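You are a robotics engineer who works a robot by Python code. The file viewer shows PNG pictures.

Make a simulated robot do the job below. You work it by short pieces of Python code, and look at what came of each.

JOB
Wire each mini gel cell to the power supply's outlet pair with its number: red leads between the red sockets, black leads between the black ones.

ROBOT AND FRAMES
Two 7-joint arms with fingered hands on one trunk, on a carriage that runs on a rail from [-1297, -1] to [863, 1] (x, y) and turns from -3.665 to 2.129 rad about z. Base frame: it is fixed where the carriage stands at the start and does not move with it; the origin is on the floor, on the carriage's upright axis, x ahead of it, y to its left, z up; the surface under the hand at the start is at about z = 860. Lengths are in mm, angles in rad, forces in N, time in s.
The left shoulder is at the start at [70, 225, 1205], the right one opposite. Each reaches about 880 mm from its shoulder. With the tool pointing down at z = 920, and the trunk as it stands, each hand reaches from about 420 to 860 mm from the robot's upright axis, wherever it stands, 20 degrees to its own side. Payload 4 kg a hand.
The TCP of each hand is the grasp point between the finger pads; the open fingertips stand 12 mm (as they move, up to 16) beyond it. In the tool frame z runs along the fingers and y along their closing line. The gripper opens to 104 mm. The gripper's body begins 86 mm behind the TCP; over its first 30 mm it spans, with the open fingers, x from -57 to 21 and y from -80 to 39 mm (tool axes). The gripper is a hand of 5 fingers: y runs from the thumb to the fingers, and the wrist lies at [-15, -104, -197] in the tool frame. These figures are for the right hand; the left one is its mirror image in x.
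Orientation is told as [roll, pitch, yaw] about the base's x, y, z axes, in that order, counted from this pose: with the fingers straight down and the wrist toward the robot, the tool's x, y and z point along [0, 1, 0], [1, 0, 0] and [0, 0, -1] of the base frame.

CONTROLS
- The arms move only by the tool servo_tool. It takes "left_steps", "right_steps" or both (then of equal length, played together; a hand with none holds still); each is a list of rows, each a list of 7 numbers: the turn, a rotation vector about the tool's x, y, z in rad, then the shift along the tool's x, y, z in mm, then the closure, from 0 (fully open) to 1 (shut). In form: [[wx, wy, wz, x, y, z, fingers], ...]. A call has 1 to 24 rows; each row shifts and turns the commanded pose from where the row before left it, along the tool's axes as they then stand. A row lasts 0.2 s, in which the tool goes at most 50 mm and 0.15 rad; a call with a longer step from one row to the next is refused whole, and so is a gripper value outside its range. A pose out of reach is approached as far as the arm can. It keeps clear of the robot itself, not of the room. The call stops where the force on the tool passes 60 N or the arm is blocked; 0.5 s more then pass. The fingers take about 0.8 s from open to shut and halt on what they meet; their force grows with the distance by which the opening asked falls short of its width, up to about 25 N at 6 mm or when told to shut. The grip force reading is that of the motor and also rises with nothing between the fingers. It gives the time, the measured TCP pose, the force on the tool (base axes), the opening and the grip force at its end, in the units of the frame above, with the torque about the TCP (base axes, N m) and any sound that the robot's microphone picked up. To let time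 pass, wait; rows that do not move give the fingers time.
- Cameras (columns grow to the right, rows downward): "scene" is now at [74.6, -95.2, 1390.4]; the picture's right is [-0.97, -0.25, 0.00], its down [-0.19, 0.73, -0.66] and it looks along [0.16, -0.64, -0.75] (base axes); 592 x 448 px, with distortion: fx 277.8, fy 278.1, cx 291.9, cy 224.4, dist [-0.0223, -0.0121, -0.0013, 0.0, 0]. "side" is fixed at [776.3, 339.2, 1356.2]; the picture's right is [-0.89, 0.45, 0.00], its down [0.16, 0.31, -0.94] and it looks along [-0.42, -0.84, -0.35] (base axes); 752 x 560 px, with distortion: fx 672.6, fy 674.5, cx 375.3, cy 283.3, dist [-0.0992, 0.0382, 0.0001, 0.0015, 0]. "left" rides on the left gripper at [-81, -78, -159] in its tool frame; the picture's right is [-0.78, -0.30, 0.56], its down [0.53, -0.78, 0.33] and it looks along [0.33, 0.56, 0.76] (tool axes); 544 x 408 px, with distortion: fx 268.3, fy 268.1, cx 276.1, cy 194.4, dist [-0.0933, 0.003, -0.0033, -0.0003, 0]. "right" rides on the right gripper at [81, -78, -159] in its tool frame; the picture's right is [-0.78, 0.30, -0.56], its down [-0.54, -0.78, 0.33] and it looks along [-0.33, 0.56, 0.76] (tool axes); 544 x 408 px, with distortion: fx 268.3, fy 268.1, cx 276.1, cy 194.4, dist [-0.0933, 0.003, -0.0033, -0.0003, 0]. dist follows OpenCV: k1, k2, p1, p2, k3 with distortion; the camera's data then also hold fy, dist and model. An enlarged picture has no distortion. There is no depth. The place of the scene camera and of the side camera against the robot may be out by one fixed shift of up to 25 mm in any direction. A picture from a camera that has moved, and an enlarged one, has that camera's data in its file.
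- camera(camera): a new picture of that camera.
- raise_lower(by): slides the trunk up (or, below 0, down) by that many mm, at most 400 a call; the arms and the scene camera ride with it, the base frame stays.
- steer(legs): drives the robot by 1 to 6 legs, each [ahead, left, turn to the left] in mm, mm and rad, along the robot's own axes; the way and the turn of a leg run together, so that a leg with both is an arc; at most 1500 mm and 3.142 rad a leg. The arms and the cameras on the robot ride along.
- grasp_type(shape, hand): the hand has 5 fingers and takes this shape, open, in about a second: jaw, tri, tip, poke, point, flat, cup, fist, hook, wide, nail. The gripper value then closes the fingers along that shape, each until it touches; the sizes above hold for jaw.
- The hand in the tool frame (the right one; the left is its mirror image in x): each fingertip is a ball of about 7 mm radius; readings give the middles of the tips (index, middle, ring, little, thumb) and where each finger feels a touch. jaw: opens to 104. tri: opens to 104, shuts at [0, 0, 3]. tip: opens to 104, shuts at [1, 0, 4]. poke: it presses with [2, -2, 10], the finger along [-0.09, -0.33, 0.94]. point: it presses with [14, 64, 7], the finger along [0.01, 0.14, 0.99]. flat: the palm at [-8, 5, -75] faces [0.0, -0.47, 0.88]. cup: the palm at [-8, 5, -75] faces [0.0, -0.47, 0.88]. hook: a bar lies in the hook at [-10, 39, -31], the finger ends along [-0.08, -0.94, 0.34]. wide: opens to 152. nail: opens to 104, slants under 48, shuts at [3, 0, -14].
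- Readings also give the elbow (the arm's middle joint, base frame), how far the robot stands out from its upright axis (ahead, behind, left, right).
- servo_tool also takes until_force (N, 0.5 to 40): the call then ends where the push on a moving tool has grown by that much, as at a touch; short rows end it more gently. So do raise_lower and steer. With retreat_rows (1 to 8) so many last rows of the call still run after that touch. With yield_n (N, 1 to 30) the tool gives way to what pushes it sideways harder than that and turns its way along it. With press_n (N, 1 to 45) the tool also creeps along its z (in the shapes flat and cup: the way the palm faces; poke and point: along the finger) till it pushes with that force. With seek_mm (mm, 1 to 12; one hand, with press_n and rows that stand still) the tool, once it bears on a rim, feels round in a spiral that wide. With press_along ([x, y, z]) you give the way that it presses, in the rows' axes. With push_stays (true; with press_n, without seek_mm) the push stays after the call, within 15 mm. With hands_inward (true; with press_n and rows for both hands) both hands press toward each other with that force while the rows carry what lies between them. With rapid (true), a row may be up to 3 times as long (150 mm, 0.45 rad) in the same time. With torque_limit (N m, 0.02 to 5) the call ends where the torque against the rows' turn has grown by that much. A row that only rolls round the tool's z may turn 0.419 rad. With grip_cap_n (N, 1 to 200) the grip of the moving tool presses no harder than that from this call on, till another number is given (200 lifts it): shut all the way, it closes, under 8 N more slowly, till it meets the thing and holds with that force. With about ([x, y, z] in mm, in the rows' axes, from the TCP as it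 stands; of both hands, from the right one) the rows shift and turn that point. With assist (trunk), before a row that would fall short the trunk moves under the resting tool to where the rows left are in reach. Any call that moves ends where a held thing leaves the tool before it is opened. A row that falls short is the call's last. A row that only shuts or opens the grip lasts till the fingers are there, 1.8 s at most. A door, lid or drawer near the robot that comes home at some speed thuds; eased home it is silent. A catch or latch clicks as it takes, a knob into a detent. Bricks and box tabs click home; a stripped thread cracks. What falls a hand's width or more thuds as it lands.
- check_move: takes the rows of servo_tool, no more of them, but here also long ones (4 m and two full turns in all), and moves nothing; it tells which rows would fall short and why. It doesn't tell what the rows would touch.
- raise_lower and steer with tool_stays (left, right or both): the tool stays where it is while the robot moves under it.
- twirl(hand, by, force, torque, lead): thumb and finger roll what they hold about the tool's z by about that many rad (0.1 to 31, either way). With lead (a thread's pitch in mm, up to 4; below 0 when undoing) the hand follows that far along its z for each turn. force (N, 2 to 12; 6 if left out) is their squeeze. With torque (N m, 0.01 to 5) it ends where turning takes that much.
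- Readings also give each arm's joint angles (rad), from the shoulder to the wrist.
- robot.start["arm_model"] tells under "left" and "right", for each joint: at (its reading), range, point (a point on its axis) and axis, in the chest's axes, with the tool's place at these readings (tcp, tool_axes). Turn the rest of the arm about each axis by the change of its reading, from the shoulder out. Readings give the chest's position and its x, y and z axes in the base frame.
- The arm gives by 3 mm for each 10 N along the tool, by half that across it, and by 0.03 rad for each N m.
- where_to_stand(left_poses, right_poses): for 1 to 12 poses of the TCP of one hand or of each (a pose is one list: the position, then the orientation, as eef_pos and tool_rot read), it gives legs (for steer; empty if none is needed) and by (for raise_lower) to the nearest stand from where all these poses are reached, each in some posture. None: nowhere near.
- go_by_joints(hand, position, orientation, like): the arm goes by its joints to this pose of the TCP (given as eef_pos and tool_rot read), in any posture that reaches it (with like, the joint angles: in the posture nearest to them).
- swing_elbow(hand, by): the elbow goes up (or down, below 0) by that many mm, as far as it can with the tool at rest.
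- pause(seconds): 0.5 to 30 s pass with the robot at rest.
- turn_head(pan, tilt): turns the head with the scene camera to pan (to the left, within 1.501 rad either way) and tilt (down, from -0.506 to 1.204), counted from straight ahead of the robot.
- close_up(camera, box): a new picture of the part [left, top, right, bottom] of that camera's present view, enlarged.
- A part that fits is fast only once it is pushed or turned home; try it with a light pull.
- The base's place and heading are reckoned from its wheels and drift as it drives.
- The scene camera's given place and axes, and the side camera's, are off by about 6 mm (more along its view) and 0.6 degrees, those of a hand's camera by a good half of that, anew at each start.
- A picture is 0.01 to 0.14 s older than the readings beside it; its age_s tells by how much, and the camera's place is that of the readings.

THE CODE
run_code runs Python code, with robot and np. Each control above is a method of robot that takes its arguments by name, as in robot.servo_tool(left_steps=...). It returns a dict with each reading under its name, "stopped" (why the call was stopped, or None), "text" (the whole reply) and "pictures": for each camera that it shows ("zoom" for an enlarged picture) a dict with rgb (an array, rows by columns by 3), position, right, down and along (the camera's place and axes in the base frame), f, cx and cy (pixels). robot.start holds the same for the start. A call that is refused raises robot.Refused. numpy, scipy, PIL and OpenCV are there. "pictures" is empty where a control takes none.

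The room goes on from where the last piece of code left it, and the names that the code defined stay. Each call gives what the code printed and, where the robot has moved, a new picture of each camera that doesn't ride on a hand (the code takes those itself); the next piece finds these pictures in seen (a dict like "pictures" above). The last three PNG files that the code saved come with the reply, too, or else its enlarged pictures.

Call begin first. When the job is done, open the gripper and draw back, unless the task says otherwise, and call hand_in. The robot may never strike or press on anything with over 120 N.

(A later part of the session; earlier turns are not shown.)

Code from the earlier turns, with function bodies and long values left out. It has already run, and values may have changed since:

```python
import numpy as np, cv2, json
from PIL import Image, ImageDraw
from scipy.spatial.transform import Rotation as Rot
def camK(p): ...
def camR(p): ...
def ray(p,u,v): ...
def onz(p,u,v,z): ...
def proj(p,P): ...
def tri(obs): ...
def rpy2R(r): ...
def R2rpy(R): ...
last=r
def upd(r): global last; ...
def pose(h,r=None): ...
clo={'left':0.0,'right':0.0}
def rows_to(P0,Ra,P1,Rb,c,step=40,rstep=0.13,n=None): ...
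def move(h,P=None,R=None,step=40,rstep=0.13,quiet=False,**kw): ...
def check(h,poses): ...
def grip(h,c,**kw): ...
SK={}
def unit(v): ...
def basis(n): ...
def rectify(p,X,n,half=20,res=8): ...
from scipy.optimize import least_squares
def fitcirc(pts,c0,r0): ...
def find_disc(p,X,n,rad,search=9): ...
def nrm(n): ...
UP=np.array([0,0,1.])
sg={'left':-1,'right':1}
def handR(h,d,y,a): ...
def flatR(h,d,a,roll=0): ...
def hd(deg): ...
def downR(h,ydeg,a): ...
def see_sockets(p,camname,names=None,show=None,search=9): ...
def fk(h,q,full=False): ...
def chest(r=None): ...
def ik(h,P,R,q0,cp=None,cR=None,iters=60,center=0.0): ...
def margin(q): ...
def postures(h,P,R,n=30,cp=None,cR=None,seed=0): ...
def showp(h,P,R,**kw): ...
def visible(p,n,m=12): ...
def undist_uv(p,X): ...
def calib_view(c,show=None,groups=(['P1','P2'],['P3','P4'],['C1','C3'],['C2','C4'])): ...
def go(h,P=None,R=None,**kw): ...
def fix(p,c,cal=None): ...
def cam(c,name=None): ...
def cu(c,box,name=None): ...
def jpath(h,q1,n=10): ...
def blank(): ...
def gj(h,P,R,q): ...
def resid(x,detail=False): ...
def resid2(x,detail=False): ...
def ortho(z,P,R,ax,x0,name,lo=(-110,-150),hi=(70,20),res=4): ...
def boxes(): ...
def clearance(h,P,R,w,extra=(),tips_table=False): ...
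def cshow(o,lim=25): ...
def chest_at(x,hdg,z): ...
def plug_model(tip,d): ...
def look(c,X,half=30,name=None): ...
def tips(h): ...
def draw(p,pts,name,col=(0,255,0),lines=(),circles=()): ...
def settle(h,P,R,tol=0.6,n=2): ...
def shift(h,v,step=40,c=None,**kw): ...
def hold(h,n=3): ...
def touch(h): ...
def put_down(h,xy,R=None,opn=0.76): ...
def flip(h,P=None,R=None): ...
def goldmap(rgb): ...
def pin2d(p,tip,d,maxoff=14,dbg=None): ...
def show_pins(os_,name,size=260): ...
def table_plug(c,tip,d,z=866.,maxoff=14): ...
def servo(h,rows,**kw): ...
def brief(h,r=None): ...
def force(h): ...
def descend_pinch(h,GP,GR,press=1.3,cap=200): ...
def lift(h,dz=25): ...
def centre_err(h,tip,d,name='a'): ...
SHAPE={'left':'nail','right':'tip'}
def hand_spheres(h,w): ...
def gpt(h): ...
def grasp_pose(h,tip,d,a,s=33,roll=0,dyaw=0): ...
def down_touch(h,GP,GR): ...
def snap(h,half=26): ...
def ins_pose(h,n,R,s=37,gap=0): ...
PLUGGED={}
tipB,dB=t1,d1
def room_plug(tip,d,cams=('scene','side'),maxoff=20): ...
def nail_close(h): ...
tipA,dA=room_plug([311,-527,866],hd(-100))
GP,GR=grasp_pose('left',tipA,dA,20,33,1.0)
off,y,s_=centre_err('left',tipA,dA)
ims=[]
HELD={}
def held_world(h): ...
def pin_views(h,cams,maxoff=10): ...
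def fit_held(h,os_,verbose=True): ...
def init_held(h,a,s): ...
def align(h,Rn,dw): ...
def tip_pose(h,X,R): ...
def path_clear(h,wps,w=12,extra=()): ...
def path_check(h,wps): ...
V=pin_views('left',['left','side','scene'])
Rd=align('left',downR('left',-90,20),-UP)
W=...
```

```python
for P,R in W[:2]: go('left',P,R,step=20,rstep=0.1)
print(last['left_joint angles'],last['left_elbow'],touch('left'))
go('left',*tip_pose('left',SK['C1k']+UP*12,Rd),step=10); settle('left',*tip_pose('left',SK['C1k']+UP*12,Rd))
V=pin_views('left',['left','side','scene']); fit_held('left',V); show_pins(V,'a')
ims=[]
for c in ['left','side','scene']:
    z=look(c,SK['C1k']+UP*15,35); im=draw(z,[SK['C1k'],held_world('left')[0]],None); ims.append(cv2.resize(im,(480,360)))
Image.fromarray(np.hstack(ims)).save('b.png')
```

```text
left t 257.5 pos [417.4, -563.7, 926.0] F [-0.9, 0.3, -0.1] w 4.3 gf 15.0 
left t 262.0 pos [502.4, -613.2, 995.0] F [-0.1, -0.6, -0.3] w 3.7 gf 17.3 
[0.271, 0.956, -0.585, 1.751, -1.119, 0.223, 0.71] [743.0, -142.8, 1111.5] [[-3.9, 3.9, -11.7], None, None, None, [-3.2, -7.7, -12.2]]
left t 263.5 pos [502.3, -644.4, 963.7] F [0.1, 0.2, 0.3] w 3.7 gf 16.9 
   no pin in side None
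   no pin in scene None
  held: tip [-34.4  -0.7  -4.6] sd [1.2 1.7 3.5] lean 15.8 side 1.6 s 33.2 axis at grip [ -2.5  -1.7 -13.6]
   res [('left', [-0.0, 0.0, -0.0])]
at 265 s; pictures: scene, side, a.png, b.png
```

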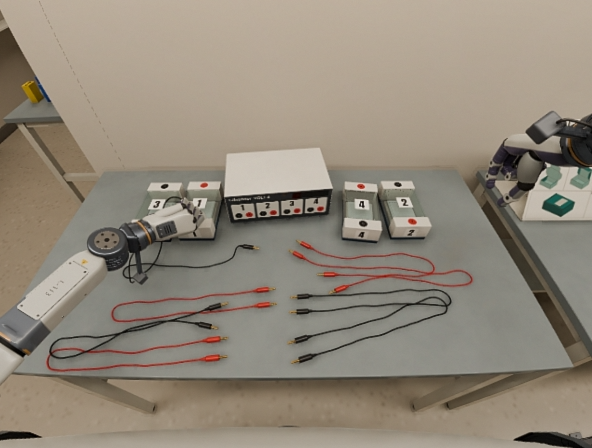

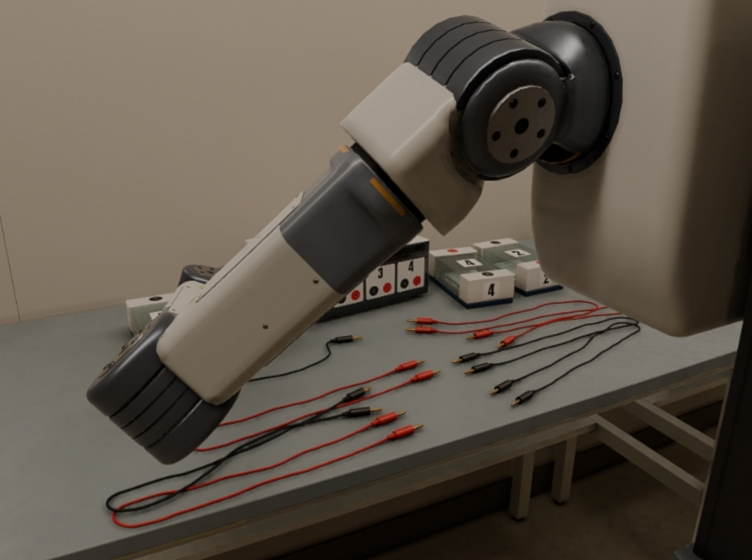

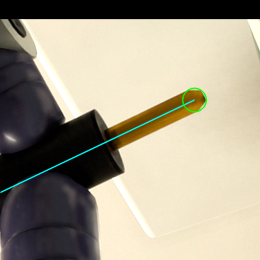

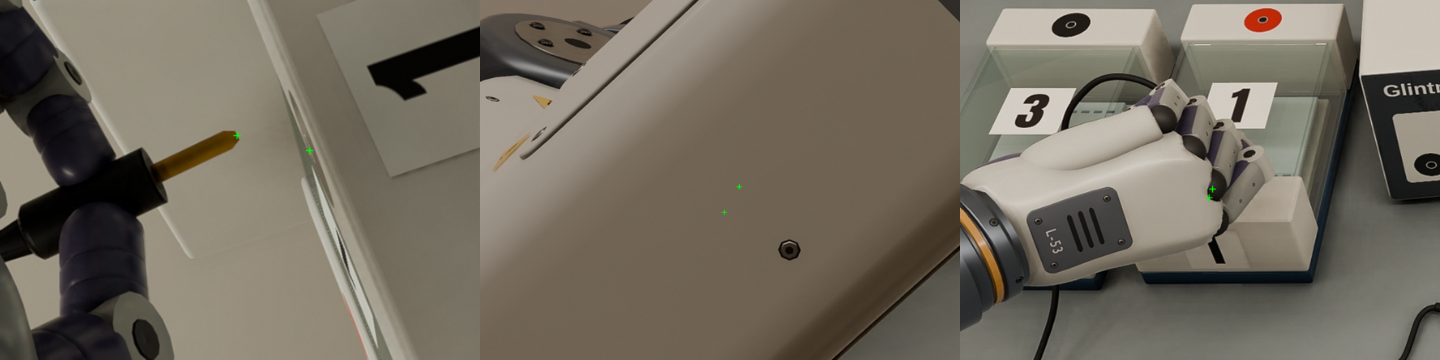

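```python
def arm_spheres(h,q,cp=None,cR=None):
    if cp is None: cp,cR=chest()
    _,_,pts,_=fk(h,q,True); pts=cp+pts@cR.T; out=[]
    for a,b,ra,rb in [(pts[1],pts[3],65,65),(pts[3],pts[5],60,50)]:
        for t in np.linspace(0,1,9): out.append([*(a+t*(b-a)),ra+t*(rb-ra)])
    return np.array(out)
def world_spheres(h,P=None,R=None,q=None,w=12):
    if P is None: P,R=pose(h); q=last[h+'_joint angles']
    S_=hand_spheres(h,w); W_=np.c_[P+S_[:,:3]@R.T,S_[:,3]]
    return W_ if q is None else np.vstack([W_,arm_spheres(h,q)])
def sph_gap(A,B): return (np.linalg.norm(A[:,None,:3]-B[None,:,:3],axis=2)-A[:,None,3]-B[None,:,3]).min()
def los_gap(C,X,Ssp):
    v=X-C; t=np.clip((Ssp[:,:3]-C)@v/(v@v),0,1); return (np.linalg.norm(Ssp[:,:3]-C-t[:,None]*v,axis=1)-Ssp[:,3]).min()
def cam_in_tool(h):
    p=cam(h); P,R=pose(h); return R.T@(p['position']-P),R.T@camR(p)
CT={h:cam_in_tool(h) for h in sg}; print(CT)
other={'left':'right','right':'left'}
def obs_score(o,P,R,X,axis,verbose=False):
    h=other[o]; C=P+R@CT[o][0]; v=(R@CT[o][1]).T@(X-C); own=world_spheres(o,P,R,w=25); own=own[np.linalg.norm(own[:,:3]-C,axis=1)>62]
    q,e,pp=ik(o,P,R,last[o+'_joint angles'],center=0.3); Hs=world_spheres(h); Ph,Rh=pose(h); Ch=Ph+Rh@CT[h][0]
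    az=np.degrees(np.arccos(abs(unit(np.cross(axis,X-C))@unit(np.cross(axis,X-Ch)))))
    d=dict(dist=np.linalg.norm(v),u=v[0]/v[2],v=v[1]/v[2],los=los_gap(C,X,Hs),own=los_gap(C,X,own),gap=sph_gap(world_spheres(o,P,R,q,25),Hs),clear=min(clearance(o,P,R,25).values()),az=az,elev=np.degrees(np.arcsin(unit(C-X)@axis)),ik=e,margin=margin(q).min())
    return {k:round(float(x),2) for k,x in d.items()}
X=SK['C1k']+UP*10
for P,a,yd in [([300,-520,1000],70,90),([280,-540,1000],60,90),([260,-560,1030],60,100)]:
    print(obs_score('right',np.array(P,float),flatR('right',hd(yd),a),X,UP))
```

```text
{'left': (array([ -82.8,  -75.1, -157.7]), array([[-0.8,  0.5,  0.3],
       [-0.3, -0.8,  0.6],
       [ 0.6,  0.3,  0.8]])), 'right': (array([  80.5,  -76.6, -157. ]), array([[-0.8, -0.5, -0.3],
       [ 0.3, -0.8,  0.6],
       [-0.6,  0.3,  0.8]]))}
{'dist': 426.91, 'u': -0.22, 'v': 0.05, 'los': 6.19, 'own': 41.28, 'gap': 154.66, 'clear': 103.23, 'az': 83.11, 'elev': 27.84, 'ik': 0.0, 'margin': 0.51}
{'dist': 424.53, 'u': -0.36, 'v': 0.04, 'los': 2.51, 'own': 45.13, 'gap': 167.87, 'clear': 113.8, 'az': 85.5, 'elev': 30.93, 'ik': 0.0, 'margin': 0.42}
{'dist': 452.25, 'u': -0.3, 'v': 0.04, 'los': 2.65, 'own': 45.13, 'gap': 186.15, 'clear': 103.0, 'az': 87.17, 'elev': 33.29, 'ik': 0.0, 'margin': 0.79}
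at 265 s; pictures: none, as the robot has not moved
```

```python
go('right',[100,-520,1100],flatR('right',hd(90),40)); go('right',[300,-520,1000],flatR('right',hd(90),70))
def rel_views(h,n,cams,maxoff=8):
    "pin and socket in the same pictures; each camera is turned so that the socket falls where the map has it"
    out=[]; tip,d=held_world(h); ims=[]
    for c in cams:
        p=look(c,SK[n]+nrm(n)*(4+max(0,(tip-SK[n])@nrm(n))*0.7),30+max(0,(tip-SK[n])@nrm(n))*0.3); o=pin2d(p,tip,d,maxoff)
        X,r,q=(None,0,0)
        if unit(p['position']-SK[n])@nrm(n)>0.12: X,r,q=find_disc(p,SK[n],nrm(n),9.9 if n[0]=='P' else 11.9,6)
        okd=X is not None and q>0.4 and abs(r-(9.9 if n[0]=='P' else 11.9))<0.8; okp=o is not None and o['L']>5 and 3.2<o['W']<5
        print('  ',c,'disc',None if X is None else (X-SK[n],round(r,2),round(q,2)),'pin',None if o is None else (round(o['L'],1),round(o['W'],1)))
        im=draw(p,[X] if okd else [],None)
        if o is not None:
            I=lambda u:tuple(int(16*x) for x in u); cv2.line(im,I(o['end']),I(o['end']-o['a']*30*o['sc']),(0,255,255),1,cv2.LINE_AA,4)
        ims.append(cv2.resize(np.clip(im*1.3,0,255).astype(np.uint8),(480,360),interpolation=cv2.INTER_AREA))
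        if okp:
            o['Cw']=p['position']+((SK[n]-X) if okd else 0); o['rew']=ray(p,*o['end'])[1]; o['rbw']=ray(p,*o['back'])[1]; o['c']=c; o['disc']=okd; o['own']=c==h; out.append(o)
    Image.fromarray(np.hstack(ims)).save('rel.png'); return out
def fit_rel(h,n,os_):
    t0,d0=held_world(h); a,b=basis(d0)
    def f(x,det=False):
        d=unit(d0+x[3]*a+x[4]*b); e=x[:3]-1.8*d; out=[]
        for o in os_:
            nn=unit(np.cross(o['rew'],o['rbw'])); m=np.cross(nn,o['rew']); s=0.15 if o['disc'] else 1.0
            r3=np.array([nn@(e-o['Cw']),m@(e-o['Cw']),np.degrees(nn@d)])
            out.append(r3 if det else r3/[s,max(s,0.4),(0.4 if o['own'] else 0.9)*(17/o['L'])**1.5])
        if det: return np.array(out)
        return np.r_[np.concatenate(out),(x[:3]-t0)/3,x[3:]/0.08]
    s=least_squares(f,np.r_[t0,0,0]); d=unit(d0+s.x[3]*a+s.x[4]*b); t=s.x[:3]; sd=np.sqrt(np.diag(np.linalg.inv(s.jac.T@s.jac)))
    P,R=pose(h); HELD[h]=(R.T@(t-P),R.T@d); N=nrm(n); gap=(t-SK[n])@N; lat=t-SK[n]-gap*N
    print('  gap %.1f'%gap,'lateral',lat,'sd',sd[:3],'tilt %.1f'%np.degrees(np.arccos(-d@N)),(d+N)*57.3,'res',[(o['c'],np.round(r_,1).tolist()) for o,r_ in zip(os_,f(s.x,True))])
    return gap,lat,d
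gap,lat,d=fit_rel('left','C1k',rel_views('left','C1k',['left','right']))
```

```text
right t 266.4 pos [101.3, -519.5, 1099.7] F [0.6, -0.1, 0.0] w 29.7 gf 0.1 
right t 268.2 pos [298.7, -522.0, 999.8] F [0.6, 0.8, 0.0] w 29.7 gf 0.1 
   left disc None pin (np.float64(19.1), np.float64(3.9))
   right disc (array([ 0.3, -0.9,  0. ]), np.float64(11.92), np.float64(1.0)) pin None
  gap 10.9 lateral [-0.4  1.6  0. ] sd [1.5 2.8 1. ] tilt 1.7 [ 1.6 -0.5  0. ] res [('left', [0.7, 0.0, 0.0])]
at 268 s; pictures: scene, side, rel.png
```

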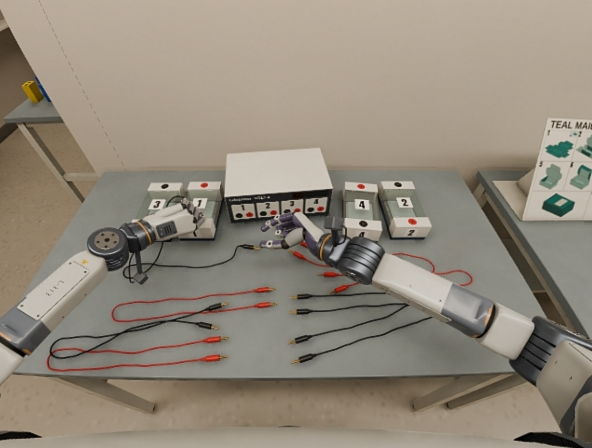

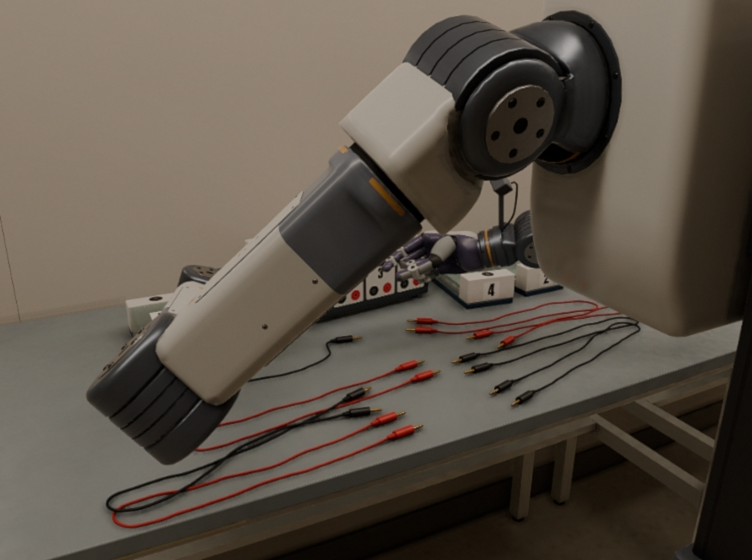

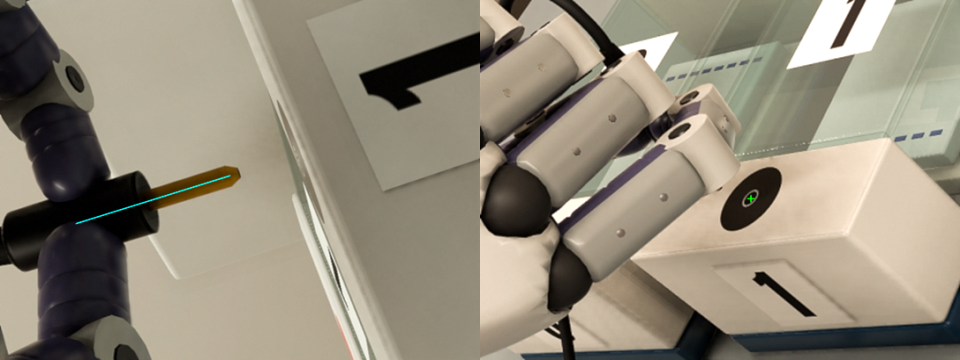

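```python
X=held_world('left')[0]+UP*5
for P,a,yd,ro in [([290,-540,965],85,90,0),([290,-560,965],85,100,0),([290,-560,975],90,100,-15),([280,-580,975],80,105,-25)]:
    print(obs_score('right',np.array(P,float),flatR('right',hd(yd),a,ro),X,UP))
go('right',[290,-560,970],flatR('right',hd(100),88,-8),step=20); print(last['right_elbow'])
gap,lat,d=fit_rel('left','C1k',rel_views('left','C1k',['left','right']))
```

```text
{'dist': 420.75, 'u': -0.22, 'v': 0.11, 'los': 12.83, 'own': 36.98, 'gap': 156.91, 'clear': 45.23, 'az': 88.88, 'elev': 17.01, 'ik': 0.0, 'margin': 0.97}
{'dist': 414.45, 'u': -0.18, 'v': 0.07, 'los': 12.56, 'own': 32.12, 'gap': 149.57, 'clear': 45.23, 'az': 84.24, 'elev': 17.27, 'ik': 0.0, 'margin': 0.67}
{'dist': 422.46, 'u': -0.08, 'v': 0.16, 'los': 15.81, 'own': 14.28, 'gap': 149.6, 'clear': 11.59, 'az': 86.0, 'elev': 13.29, 'ik': 0.0, 'margin': 0.68}
{'dist': 424.3, 'u': -0.15, 'v': 0.17, 'los': 15.05, 'own': 21.88, 'gap': 156.38, 'clear': 19.37, 'az': 84.22, 'elev': 14.1, 'ik': 0.0, 'margin': 0.61}
right t 269.5 pos [290.1, -558.8, 970.1] F [-0.1, 0.0, 0.6] w 29.7 gf 0.1 
[-127.5, -302.3, 1111.8]
   left disc None pin (np.float64(18.6), np.float64(3.8))
   right disc (array([ 2.4, -0.4,  0. ]), np.float64(11.88), np.float64(1.0)) pin (np.float64(17.6), np.float64(3.9))
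  gap 10.9 lateral [-3.8  1.9  0. ] sd [0.9 0.3 0.4] tilt 6.0 [-4.   4.5  0.3] res [('left', [-0.3, -0.1, -0.0]), ('right', [-0.0, 0.0, 0.1])]
at 269 s; pictures: scene, side, rel.png
```

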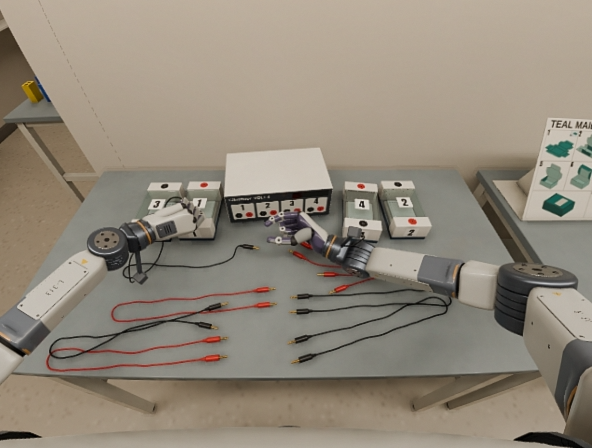

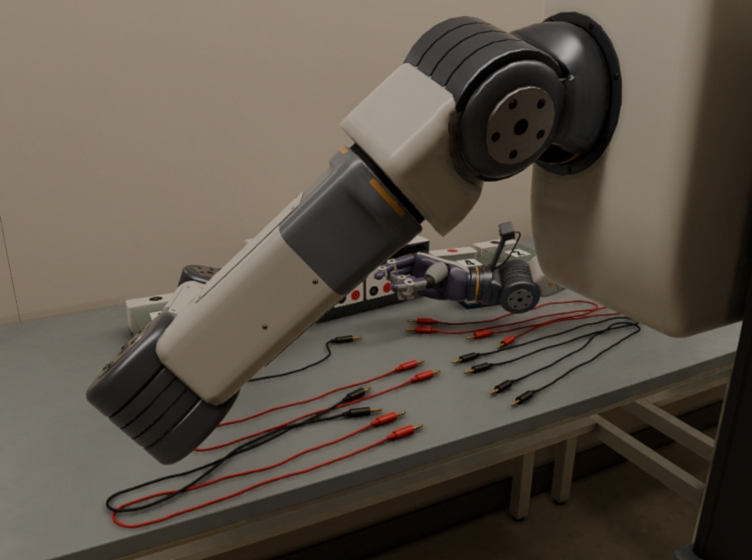

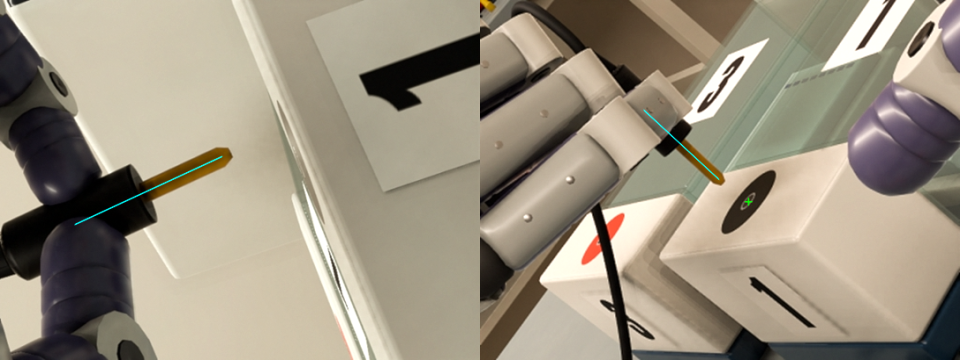

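```python
def watch(h,n=6,dt=0.5):
    tip,d=held_world(h); p=cam(h); uv=proj(p,tip-d*10); k=40; box=[uv[0]-k*4/3,uv[1]-k,uv[0]+k*4/3,uv[1]+k]
    for i in range(n):
        upd(robot.pause(seconds=dt)); z=cu(h,box); o=pin2d(z,*held_world(h))
        print(last['time_s'],None if o is None else (o['end']/o['sc'],round(np.degrees(np.arctan2(o['a'][1],o['a'][0])),1)),last[h+'_finger_force'],last[h+'_gripper_width'],touch(h))
watch('left',6); blank()
```

```text
270.0 (array([42. , 22.4]), np.float64(-25.2)) 25.3 3.0 [[-3.7, 2.7, -11.0], None, None, None, [-3.2, -6.9, -12.2]]
270.5 (array([42.1, 22.5]), np.float64(-25.2)) 24.6 3.0 [[-3.5, 3.0, -11.1], None, None, None, [-3.7, -7.1, -12.6]]
271.0 (array([42.1, 22.5]), np.float64(-25.2)) 24.8 3.0 [[-4.3, 2.7, -11.2], None, None, None, [-4.5, -6.9, -11.7]]
271.5 (array([42.1, 22.5]), np.float64(-25.2)) 24.4 3.0 [[-4.2, 2.9, -10.9], None, None, None, [-3.9, -7.4, -12.0]]
272.0 (array([42.1, 22.5]), np.float64(-25.3)) 24.3 3.0 [[-4.6, 3.4, -11.3], None, None, None, [-3.7, -6.5, -12.1]]
272.5 (array([42.1, 22.5]), np.float64(-25.3)) 24.9 3.0 [[-4.2, 2.6, -11.2], None, None, None, [-4.0, -6.8, -12.5]]
at 273 s; pictures: scene, side, blank.png
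```

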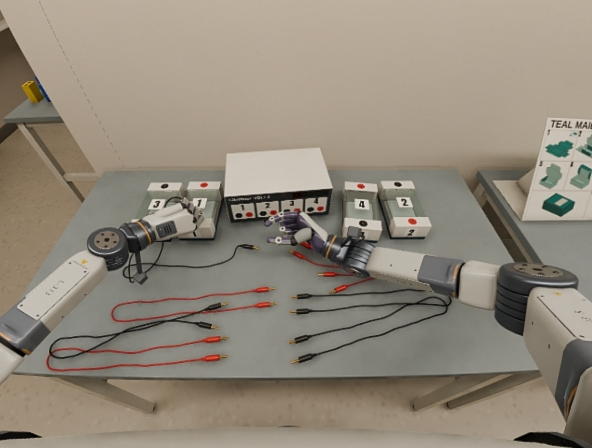

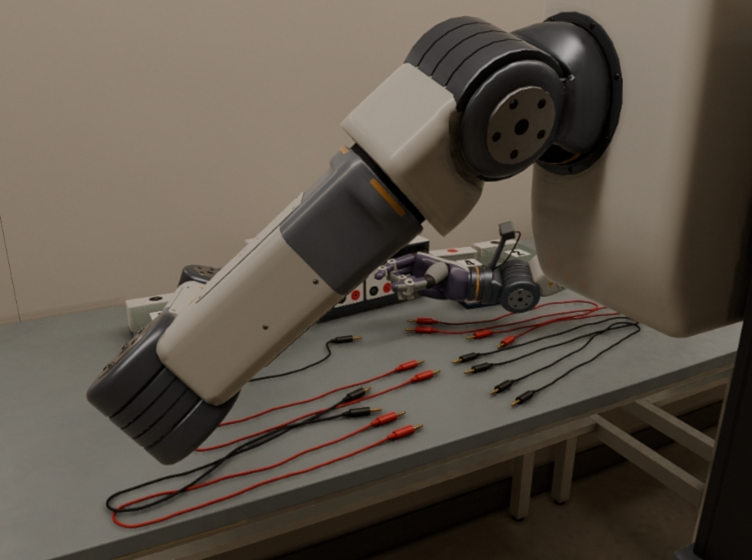

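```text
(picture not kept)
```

```python
def correct(h,n,gap_to,lat=None):
    R=align(h,pose(h)[1],-nrm(n)); P,R=tip_pose(h,SK[n]+nrm(n)*gap_to,R); move(h,P,R,step=4,rstep=0.03,quiet=True); hold(h,2)
gap,lat,d=fit_rel('left','C1k',rel_views('left','C1k',['left','right']))
correct('left','C1k',6)
gap,lat,d=fit_rel('left','C1k',rel_views('left','C1k',['left','right']))
correct('left','C1k',2.5)
gap,lat,d=fit_rel('left','C1k',rel_views('left','C1k',['left','right'])); print(cshow(clearance('left',*pose('left'),12)),cshow(clearance('left',pose('left')[0]-UP*21,pose('left')[1],12)))
```

```text
left disc None pin (np.float64(18.7), np.float64(3.8))
   right disc (array([-3.3,  0.3,  0. ]), np.float64(11.74), np.float64(1.0)) pin (np.float64(17.5), np.float64(3.9))
  gap 11.0 lateral [-4.3  2.2  0. ] sd [0.9 0.3 0.4] tilt 6.2 [-4.4  4.3  0.3] res [('left', [0.0, -0.2, -0.0]), ('right', [0.0, 0.0, -0.0])]
   left disc None pin (np.float64(18.6), np.float64(3.8))
   right disc (array([-3.1,  0.4,  0. ]), np.float64(11.75), np.float64(1.0)) pin (np.float64(16.7), np.float64(3.8))
  gap 6.4 lateral [-1.2  0.2  0. ] sd [0.9 0.3 0.4] tilt 0.3 [-0.1  0.2  0. ] res [('left', [-0.4, 0.2, -0.0]), ('right', [-0.0, -0.0, -0.0])]
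   left disc None pin (np.float64(18.7), np.float64(3.8))
   right disc (array([-3.3,  0.4,  0. ]), np.float64(11.75), np.float64(0.97)) pin (np.float64(16.1), np.float64(3.8))
  gap 3.4 lateral [ 0.1 -0.5  0. ] sd [0.9 0.3 0.4] tilt 0.8 [-0.1 -0.8  0. ] res [('left', [-0.1, 0.3, 0.0]), ('right', [0.0, -0.1, -0.0])]
{} {'table': 5.6, 'C1': 6.4}
at 275 s; pictures: scene, side, rel.png
```

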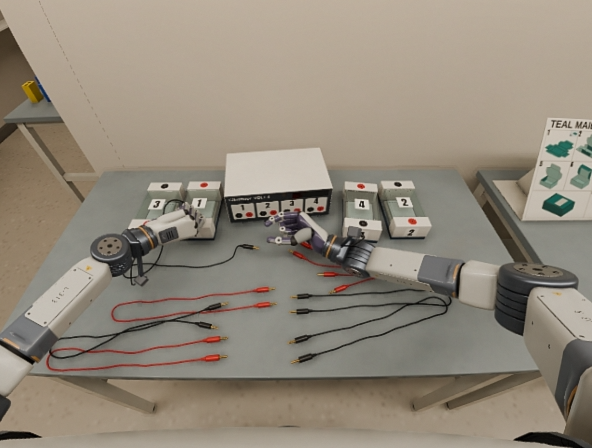

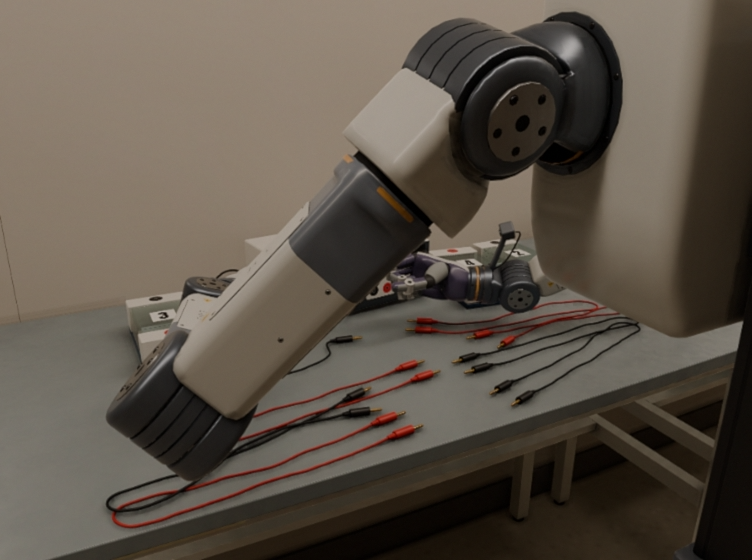

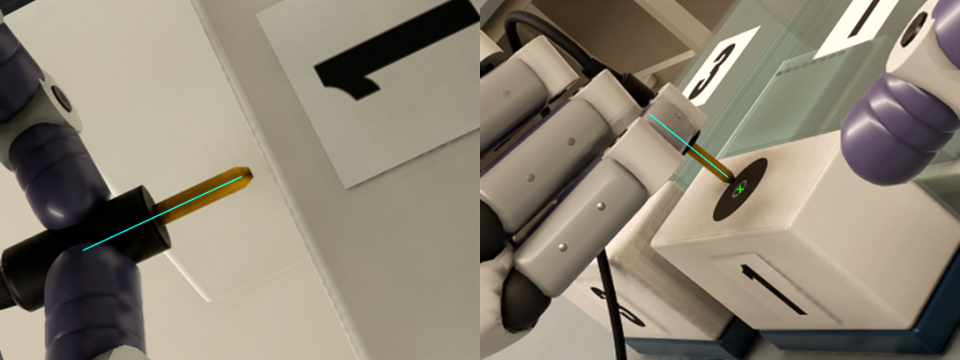

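```python
def push_steps(h,n,total,step=1.5,fmax=12):
    N=nrm(n); done=0
    while done<total-1e-6:
        P,R=pose(h); row=[0,0,0,*(R.T@(-N*step)),clo[h]]; servo(h,[row]+[[0,0,0,0,0,0,clo[h]]]*3); done+=step
        F=force(h); t,d=held_world(h); print('  cmd %.1f depth %.1f'%(done,-(t-SK[n])@N),'F',F,'gf',last[h+'_finger_force'],[l for l in last['text'].split('\n') if 'sound' in l or 'heard' in l])
        if F@N>fmax or np.linalg.norm(F-N*(F@N))>6 or last['stopped']: break
push_steps('left','C1k',9,1.5,5)
gap,lat,d=fit_rel('left','C1k',rel_views('left','C1k',['left','right'])) if False else (0,0,0)
_=rel_views('left','C1k',['left','right'])
```

```text
cmd 1.5 depth -2.5 F [-0.2  0.1 -0.3] gf 24.9 []
  cmd 3.0 depth -0.6 F [0.1 0.  0.2] gf 24.7 []
  cmd 4.5 depth 1.5 F [-0.1  0.1  0. ] gf 25.1 []
  cmd 6.0 depth 1.5 F [-0.4  0.5  2.8] gf 25.0 []
  cmd 7.5 depth 1.9 F [-0.2  0.9  3.7] gf 25.5 []
  cmd 9.0 depth 5.4 F [-1.7  1.1  1. ] gf 25.0 []
   left disc None pin (np.float64(11.9), np.float64(3.8))
   right disc (array([-2.9,  0.3,  0. ]), np.float64(11.78), np.float64(0.93)) pin (np.float64(14.8), np.float64(0.3))
at 281 s; pictures: scene, side, rel.png
```

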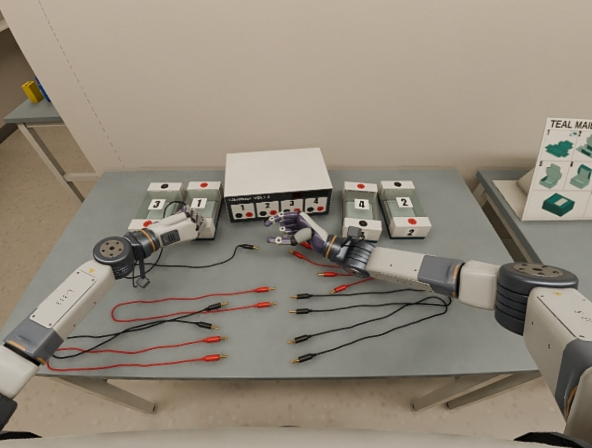

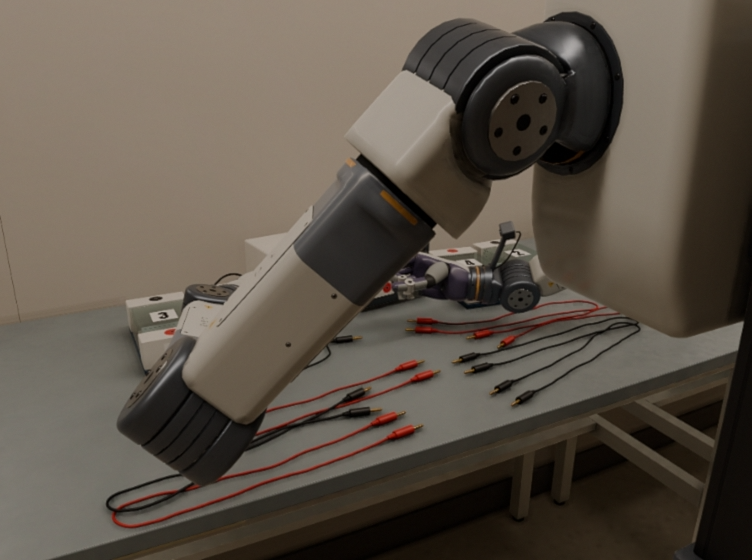

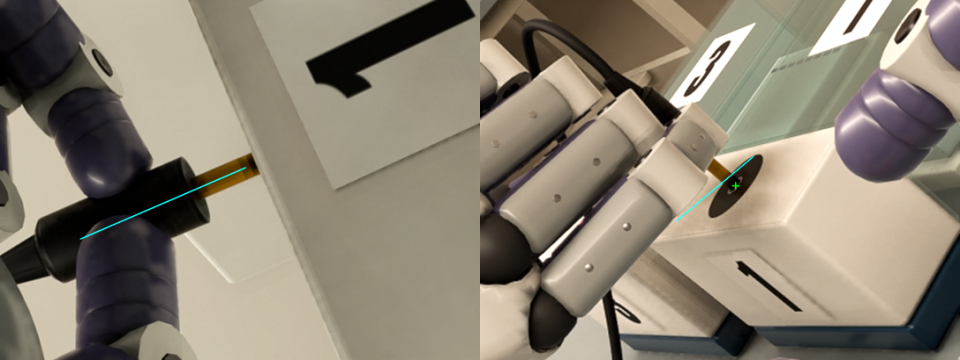

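```python
push_steps('left','C1k',19.5,1.5,15)
z=look('right',SK['C1k']+UP*15,30,'a'); z=look('left',SK['C1k']+UP*15,30,'b')
```

```text
cmd 1.5 depth 6.3 F [-1.4  1.2  2.5] gf 25.0 []
  cmd 3.0 depth 6.8 F [-1.4  1.1  3.1] gf 24.0 []
  cmd 4.5 depth 9.5 F [-1.5  0.9  2.3] gf 25.1 []
  cmd 6.0 depth 10.0 F [-0.6  0.7  2.9] gf 25.7 []
  cmd 7.5 depth 13.5 F [-0.7  0.8  4.3] gf 25.4 []
  cmd 9.0 depth 14.0 F [0.2 0.2 5.2] gf 25.2 []
  cmd 10.5 depth 13.6 F [-0.8  1.6  6.3] gf 24.6 []
  cmd 12.0 depth 14.5 F [-0.2  0.5  8. ] gf 25.2 []
  cmd 13.5 depth 14.1 F [-0.8  1.3  9.3] gf 25.3 []
  cmd 15.0 depth 14.5 F [ 0.2  1.7 10.8] gf 24.8 []
  cmd 16.5 depth 19.5 F [0.1 2.1 8.8] gf 24.3 ['heard: snap']
  cmd 18.0 depth 19.5 F [0.  2.  9.5] gf 24.9 []
  cmd 19.5 depth 19.6 F [ 0.9  2.6 12.6] gf 25.0 []
at 293 s; pictures: scene, side, a.png, b.png
```

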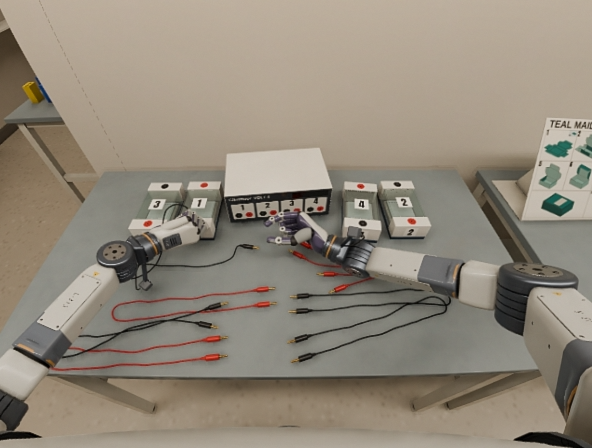

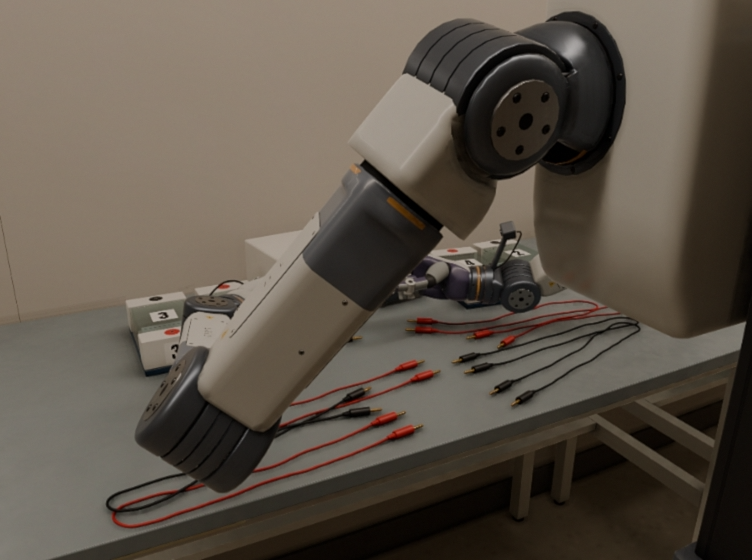

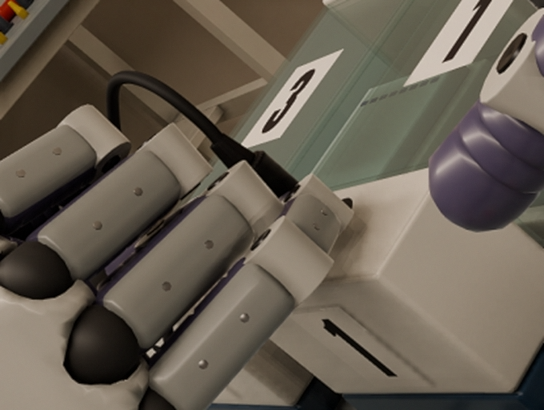

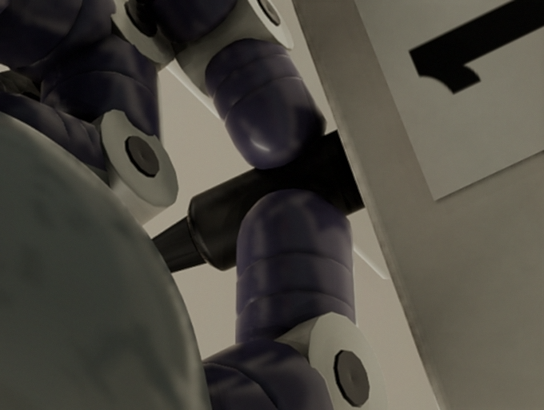

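```python
def unload(h,n,tol=1.5):
    for i in range(8):
        F=force(h)
        if F@nrm(n)<tol: break
        P,R=pose(h); v=nrm(n)*min(3,max(0.8,(F@nrm(n))/3.5)); servo(h,[[0,0,0,*(R.T@v),clo[h]]]+[[0,0,0,0,0,0,clo[h]]]*3)
    brief(h)
unload('left','C1k'); PLUGGED['C1k']=1
grip('left',0.76); hold('left'); brief('left'); print(touch('left'))
P,R=pose('left'); w=-R[:,2].copy(); w[2]=0; w=unit(w)
shift('left',w*16+UP*4,step=4); shift('left',w*25+UP*25,step=8); hold('left'); brief('left')
z=look('right',SK['C1k']+UP*15,30,'a')
shift('left',UP*120+[30,0,0],step=25); brief('left')
```

```text
left t 296.1 pos [506.6, -641.8, 931.6] F [-0.26, 1.46, 0.64] w 2.4 gf 25.0 
left t 298.2 pos [506.7, -642.8, 932.8] F [-0.21, 0.17, 0.04] w 25.9 gf 0.0 
None
left t 301.9 pos [506.5, -602.9, 960.6] F [0.28, 0.15, -0.03] w 25.9 gf 0.0 
left t 303.5 pos [536.5, -602.0, 1082.0] F [0.3, 1.0, -0.5] w 25.9 gf 0.0
at 303 s; pictures: scene, side, a.png
```

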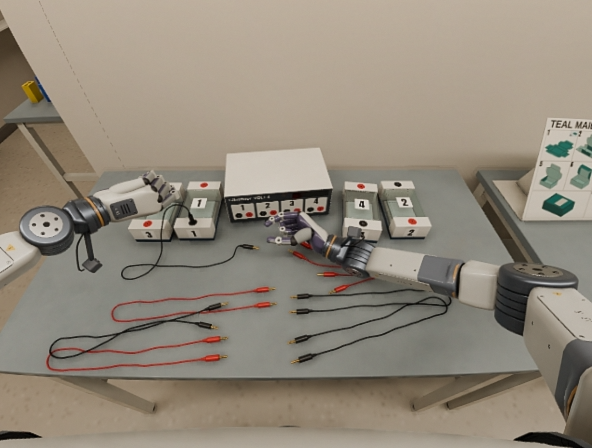

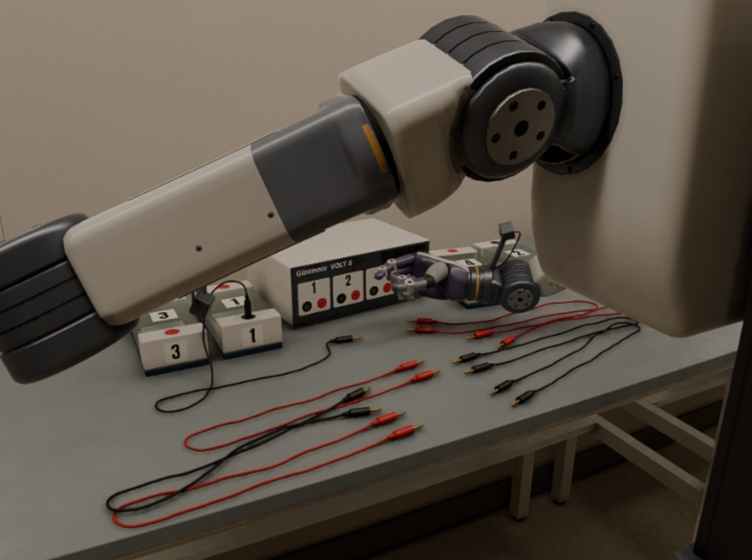

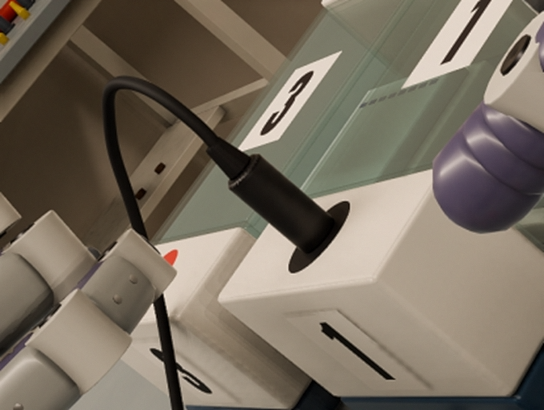

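```python
go('right',[200,-520,1060],flatR('right',hd(90),60),quiet=True); go('right',[-80,-480,1150],flatR('right',hd(90),20))
upd(robot.grasp_type(shape='nail',hand='right')); clo['right']=0; SHAPE['right']='nail'; grip('right',0.78); print(last['right_gripper_width'],last['right_fingertips'])
for h in ['left','right']:
  for a,s_ in [(22,36),(30,39)]:
    for n in ['C1r']:
        print(h,a,n,[(yd,round(float(min(clearance(h,*ins_pose(h,n,downR(h,-sg[h]*yd,a),s_),22).values())),0)) for yd in range(-140,-19,10)])
for a in [22,26,30]: print(a,cshow(clearance('left',*grasp_pose('left',[300,-470,866],hd(-90),a,39),22)))
P,R=pose('left'); Cc=P+R@CT['left'][0]
for c in ['side','scene']:
    z=look(c,Cc,50); draw(z,[Cc],'cam_'+c,circles=[(Cc,24),(P+R@[-88,-89,-175],24)])
```

```text
right t 307.2 pos [-78.4, -479.1, 1150.9] F [-0.3, 0.1, 0.6] w 29.7 gf 0.0 
23.3 [[2.5, 18.8, -14.4], [-8.5, -3.9, -46.6], [-24.4, -6.9, -55.6], [-36.0, -7.7, -62.1], [2.5, -19.3, -15.7]]
left 22 C1r [(-140, -24.0), (-130, -25.0), (-120, -25.0), (-110, -25.0), (-100, -25.0), (-90, -25.0), (-80, -25.0), (-70, -19.0), (-60, -19.0), (-50, -24.0), (-40, -1.0), (-30, -8.0), (-20, -15.0)]
left 30 C1r [(-140, 1.0), (-130, 1.0), (-120, 1.0), (-110, 1.0), (-100, 1.0), (-90, 1.0), (-80, 1.0), (-70, 1.0), (-60, -0.0), (-50, 1.0), (-40, 5.0), (-30, -0.0), (-20, -5.0)]
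right 22 C1r [(-140, -81.0), (-130, -54.0), (-120, -29.0), (-110, -16.0), (-100, -14.0), (-90, -7.0), (-80, -24.0), (-70, -19.0), (-60, -19.0), (-50, -24.0), (-40, -25.0), (-30, -25.0), (-20, -25.0)]
right 30 C1r [(-140, -55.0), (-130, -54.0), (-120, -28.0), (-110, -6.0), (-100, 4.0), (-90, 9.0), (-80, 1.0), (-70, 0.0), (-60, -0.0), (-50, 1.0), (-40, 1.0), (-30, 1.0), (-20, 1.0)]
22 {'table': 3.1}
26 {'table': 2.9}
30 {'table': 0.6}
at 310 s; pictures: scene, side, cam_side.png, cam_scene.png
```

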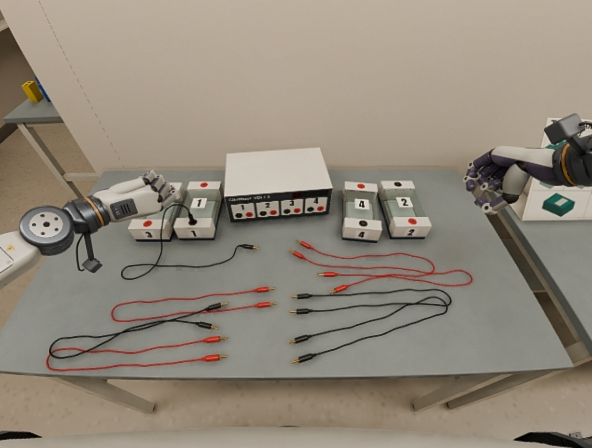

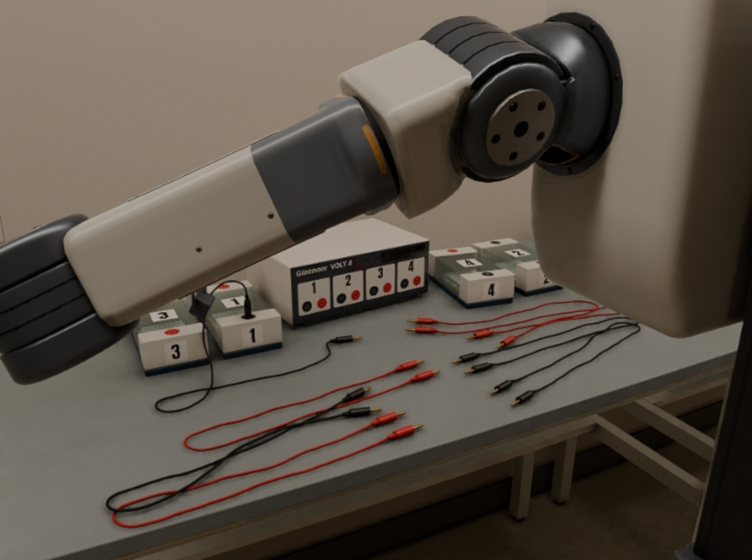

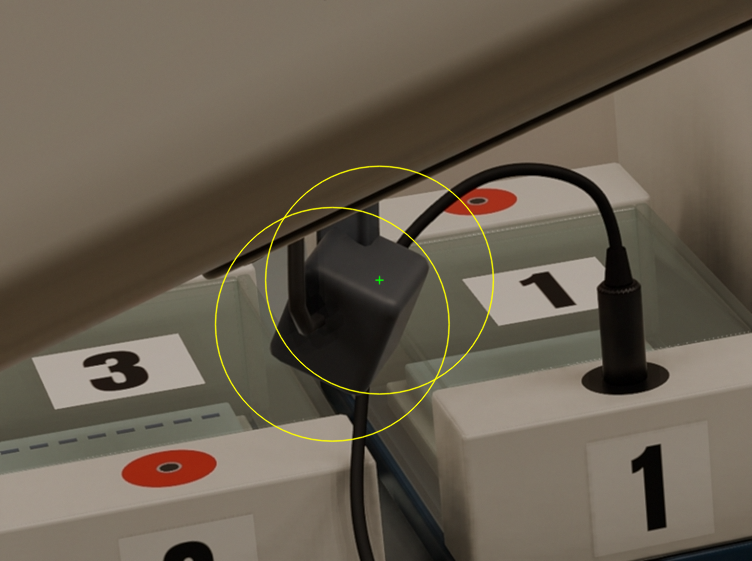

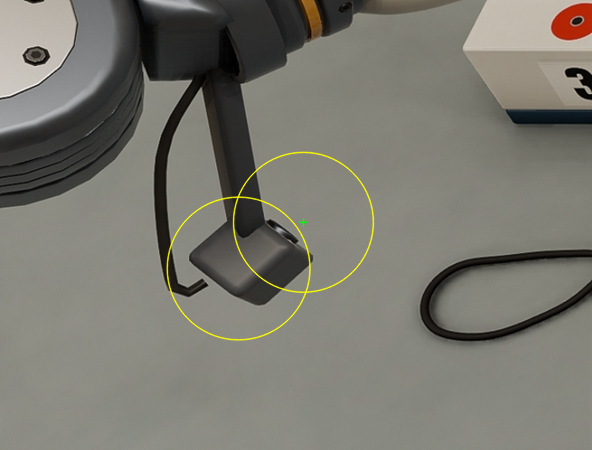

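```python
import inspect
_hs_old=hand_spheres
def hand_spheres(h,w):
    S_=_hs_old(h,w); S_=S_[~((S_[:,4]==2)&(S_[:,3]<25))]
    ex=np.array([[-88,-86,-173,19,2],[-82,-77,-160,8,2],[-95,-100,-190,5,2],[-70,-88,-172,8,2],[-55,-88,-172,8,2],[-40,-88,-172,8,2]],float); ex[:,0]*=-sg[h]
    return np.vstack([S_,ex])
def topmap(name='map',x=(760,-260),y=(-860,-250),res=1.25,z=863.,marks=(),tiles=None,c='scene'):
    p=cam(c); gx=np.arange(x[0],x[1],-1/res); gy=np.arange(y[0],y[1],1/res); X,Y=np.meshgrid(gx,gy); Q=np.c_[X.ravel(),Y.ravel(),np.full(X.size,z)]
    out=np.zeros((*X.shape,3),np.uint8); H,W_=p['rgb'].shape[:2]
    nx,ny=tiles or (max(1,round((x[0]-x[1])/500)),1)
    for i in range(nx):
      for j in range(ny):
        sl=(slice(j*len(gy)//ny,(j+1)*len(gy)//ny),slice(i*len(gx)//nx,(i+1)*len(gx)//nx)); q=Q.reshape(*X.shape,3)[sl]
        uv=proj(p,q[::20,::20].reshape(-1,3)); uv=np.vstack([uv,proj(p,q[-1,-1]),proj(p,q[-1,0])]); lo=np.maximum(uv.min(0)-6,0); hi=np.minimum(uv.max(0)+6,[W_,H]); zz=cu(c,[*lo,*hi])
        k=(q.reshape(-1,3)-zz['position'])@camR(zz); u=(k[:,:2]/k[:,2:]*zz['f']+[zz['cx'],zz['cy']]).reshape(*q.shape[:2],2).astype(np.float32)
        out[sl]=cv2.remap(zz['rgb'],u[...,0],u[...,1],cv2.INTER_LINEAR)
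    out=np.clip(out*1.25,0,255).astype(np.uint8); T=lambda a:(int((x[0]-a[0])*res),int((a[1]-y[0])*res))
    for v in range(-300,900,100):
        if x[1]<v<x[0]: cv2.putText(out,str(v),(T((v,0))[0]-12,12),0,0.4,(255,255,0))
        for w in range(-900,-200,100): cv2.circle(out,T((v,w)),1,(255,255,0),-1)
    for w in range(-900,-200,100): cv2.putText(out,str(w),(0,T((0,w))[1]+4),0,0.4,(255,255,0))
    for n,a in marks: cv2.putText(out,n,(T(a)[0]+3,T(a)[1]-5),0,0.4,(0,255,0)); cv2.circle(out,T(a),2,(0,255,0),-1)
    Image.fromarray(out).save(name+'.png')
p=cam('scene'); PL={}
for n,uv,dd in [('L1b',(260,248),-100),('L2a',(276,289),-90),('L2b',(277,305),-90),('L3a',(229,304),-70),('L3b',(220,329),-105),('L4a',(229,338),-85),('L4b',(229,357),-85),('R1a',(295,241),60),('R1b',(289,251),60),('R2a',(317,274),90),('R2b',(330,293),120),('R3a',(289,298),90),('R3b',(289,313),90),('R4a',(289,343),105),('R4b',(291,363),110)]:
    t,d,o=table_plug('scene',onz(p,*uv,866),hd(dd),maxoff=14); PL[n]=(t,d); print(n,t,None if t is None else round(np.degrees(np.arctan2(d[0],-d[1]))))
topmap(marks=[(n,v[0]) for n,v in PL.items() if v[0] is not None])
```

```text
L1b [ 326.5 -582.9  866. ] -99
L2a [ 277.3 -459.4  866. ] -84
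L2b [ 272.9 -419.8  866. ] -84
L3a [ 389.4 -421.8  866. ] -73
L3b [ 403.5 -360.3  866. ] -102
L4a [ 378.5 -339.2  866. ] -83
L4b [ 374.1 -300.   866. ] -84
R1a [ 224.5 -611.2  866. ] 56
R1b [ 246.3 -577.8  866. ] 56
R2a [ 172.3 -498.9  866. ] 89
R2b [ 146.8 -446.1  866. ] 110
R3a [ 242.  -434.7  866. ] 94
R3b [ 244.6 -397.4  866. ] 93
R4a [ 247.9 -326.9  866. ] 106
R4b [ 240.2 -287.2  866. ] 106
at 310 s; pictures: map.png
```

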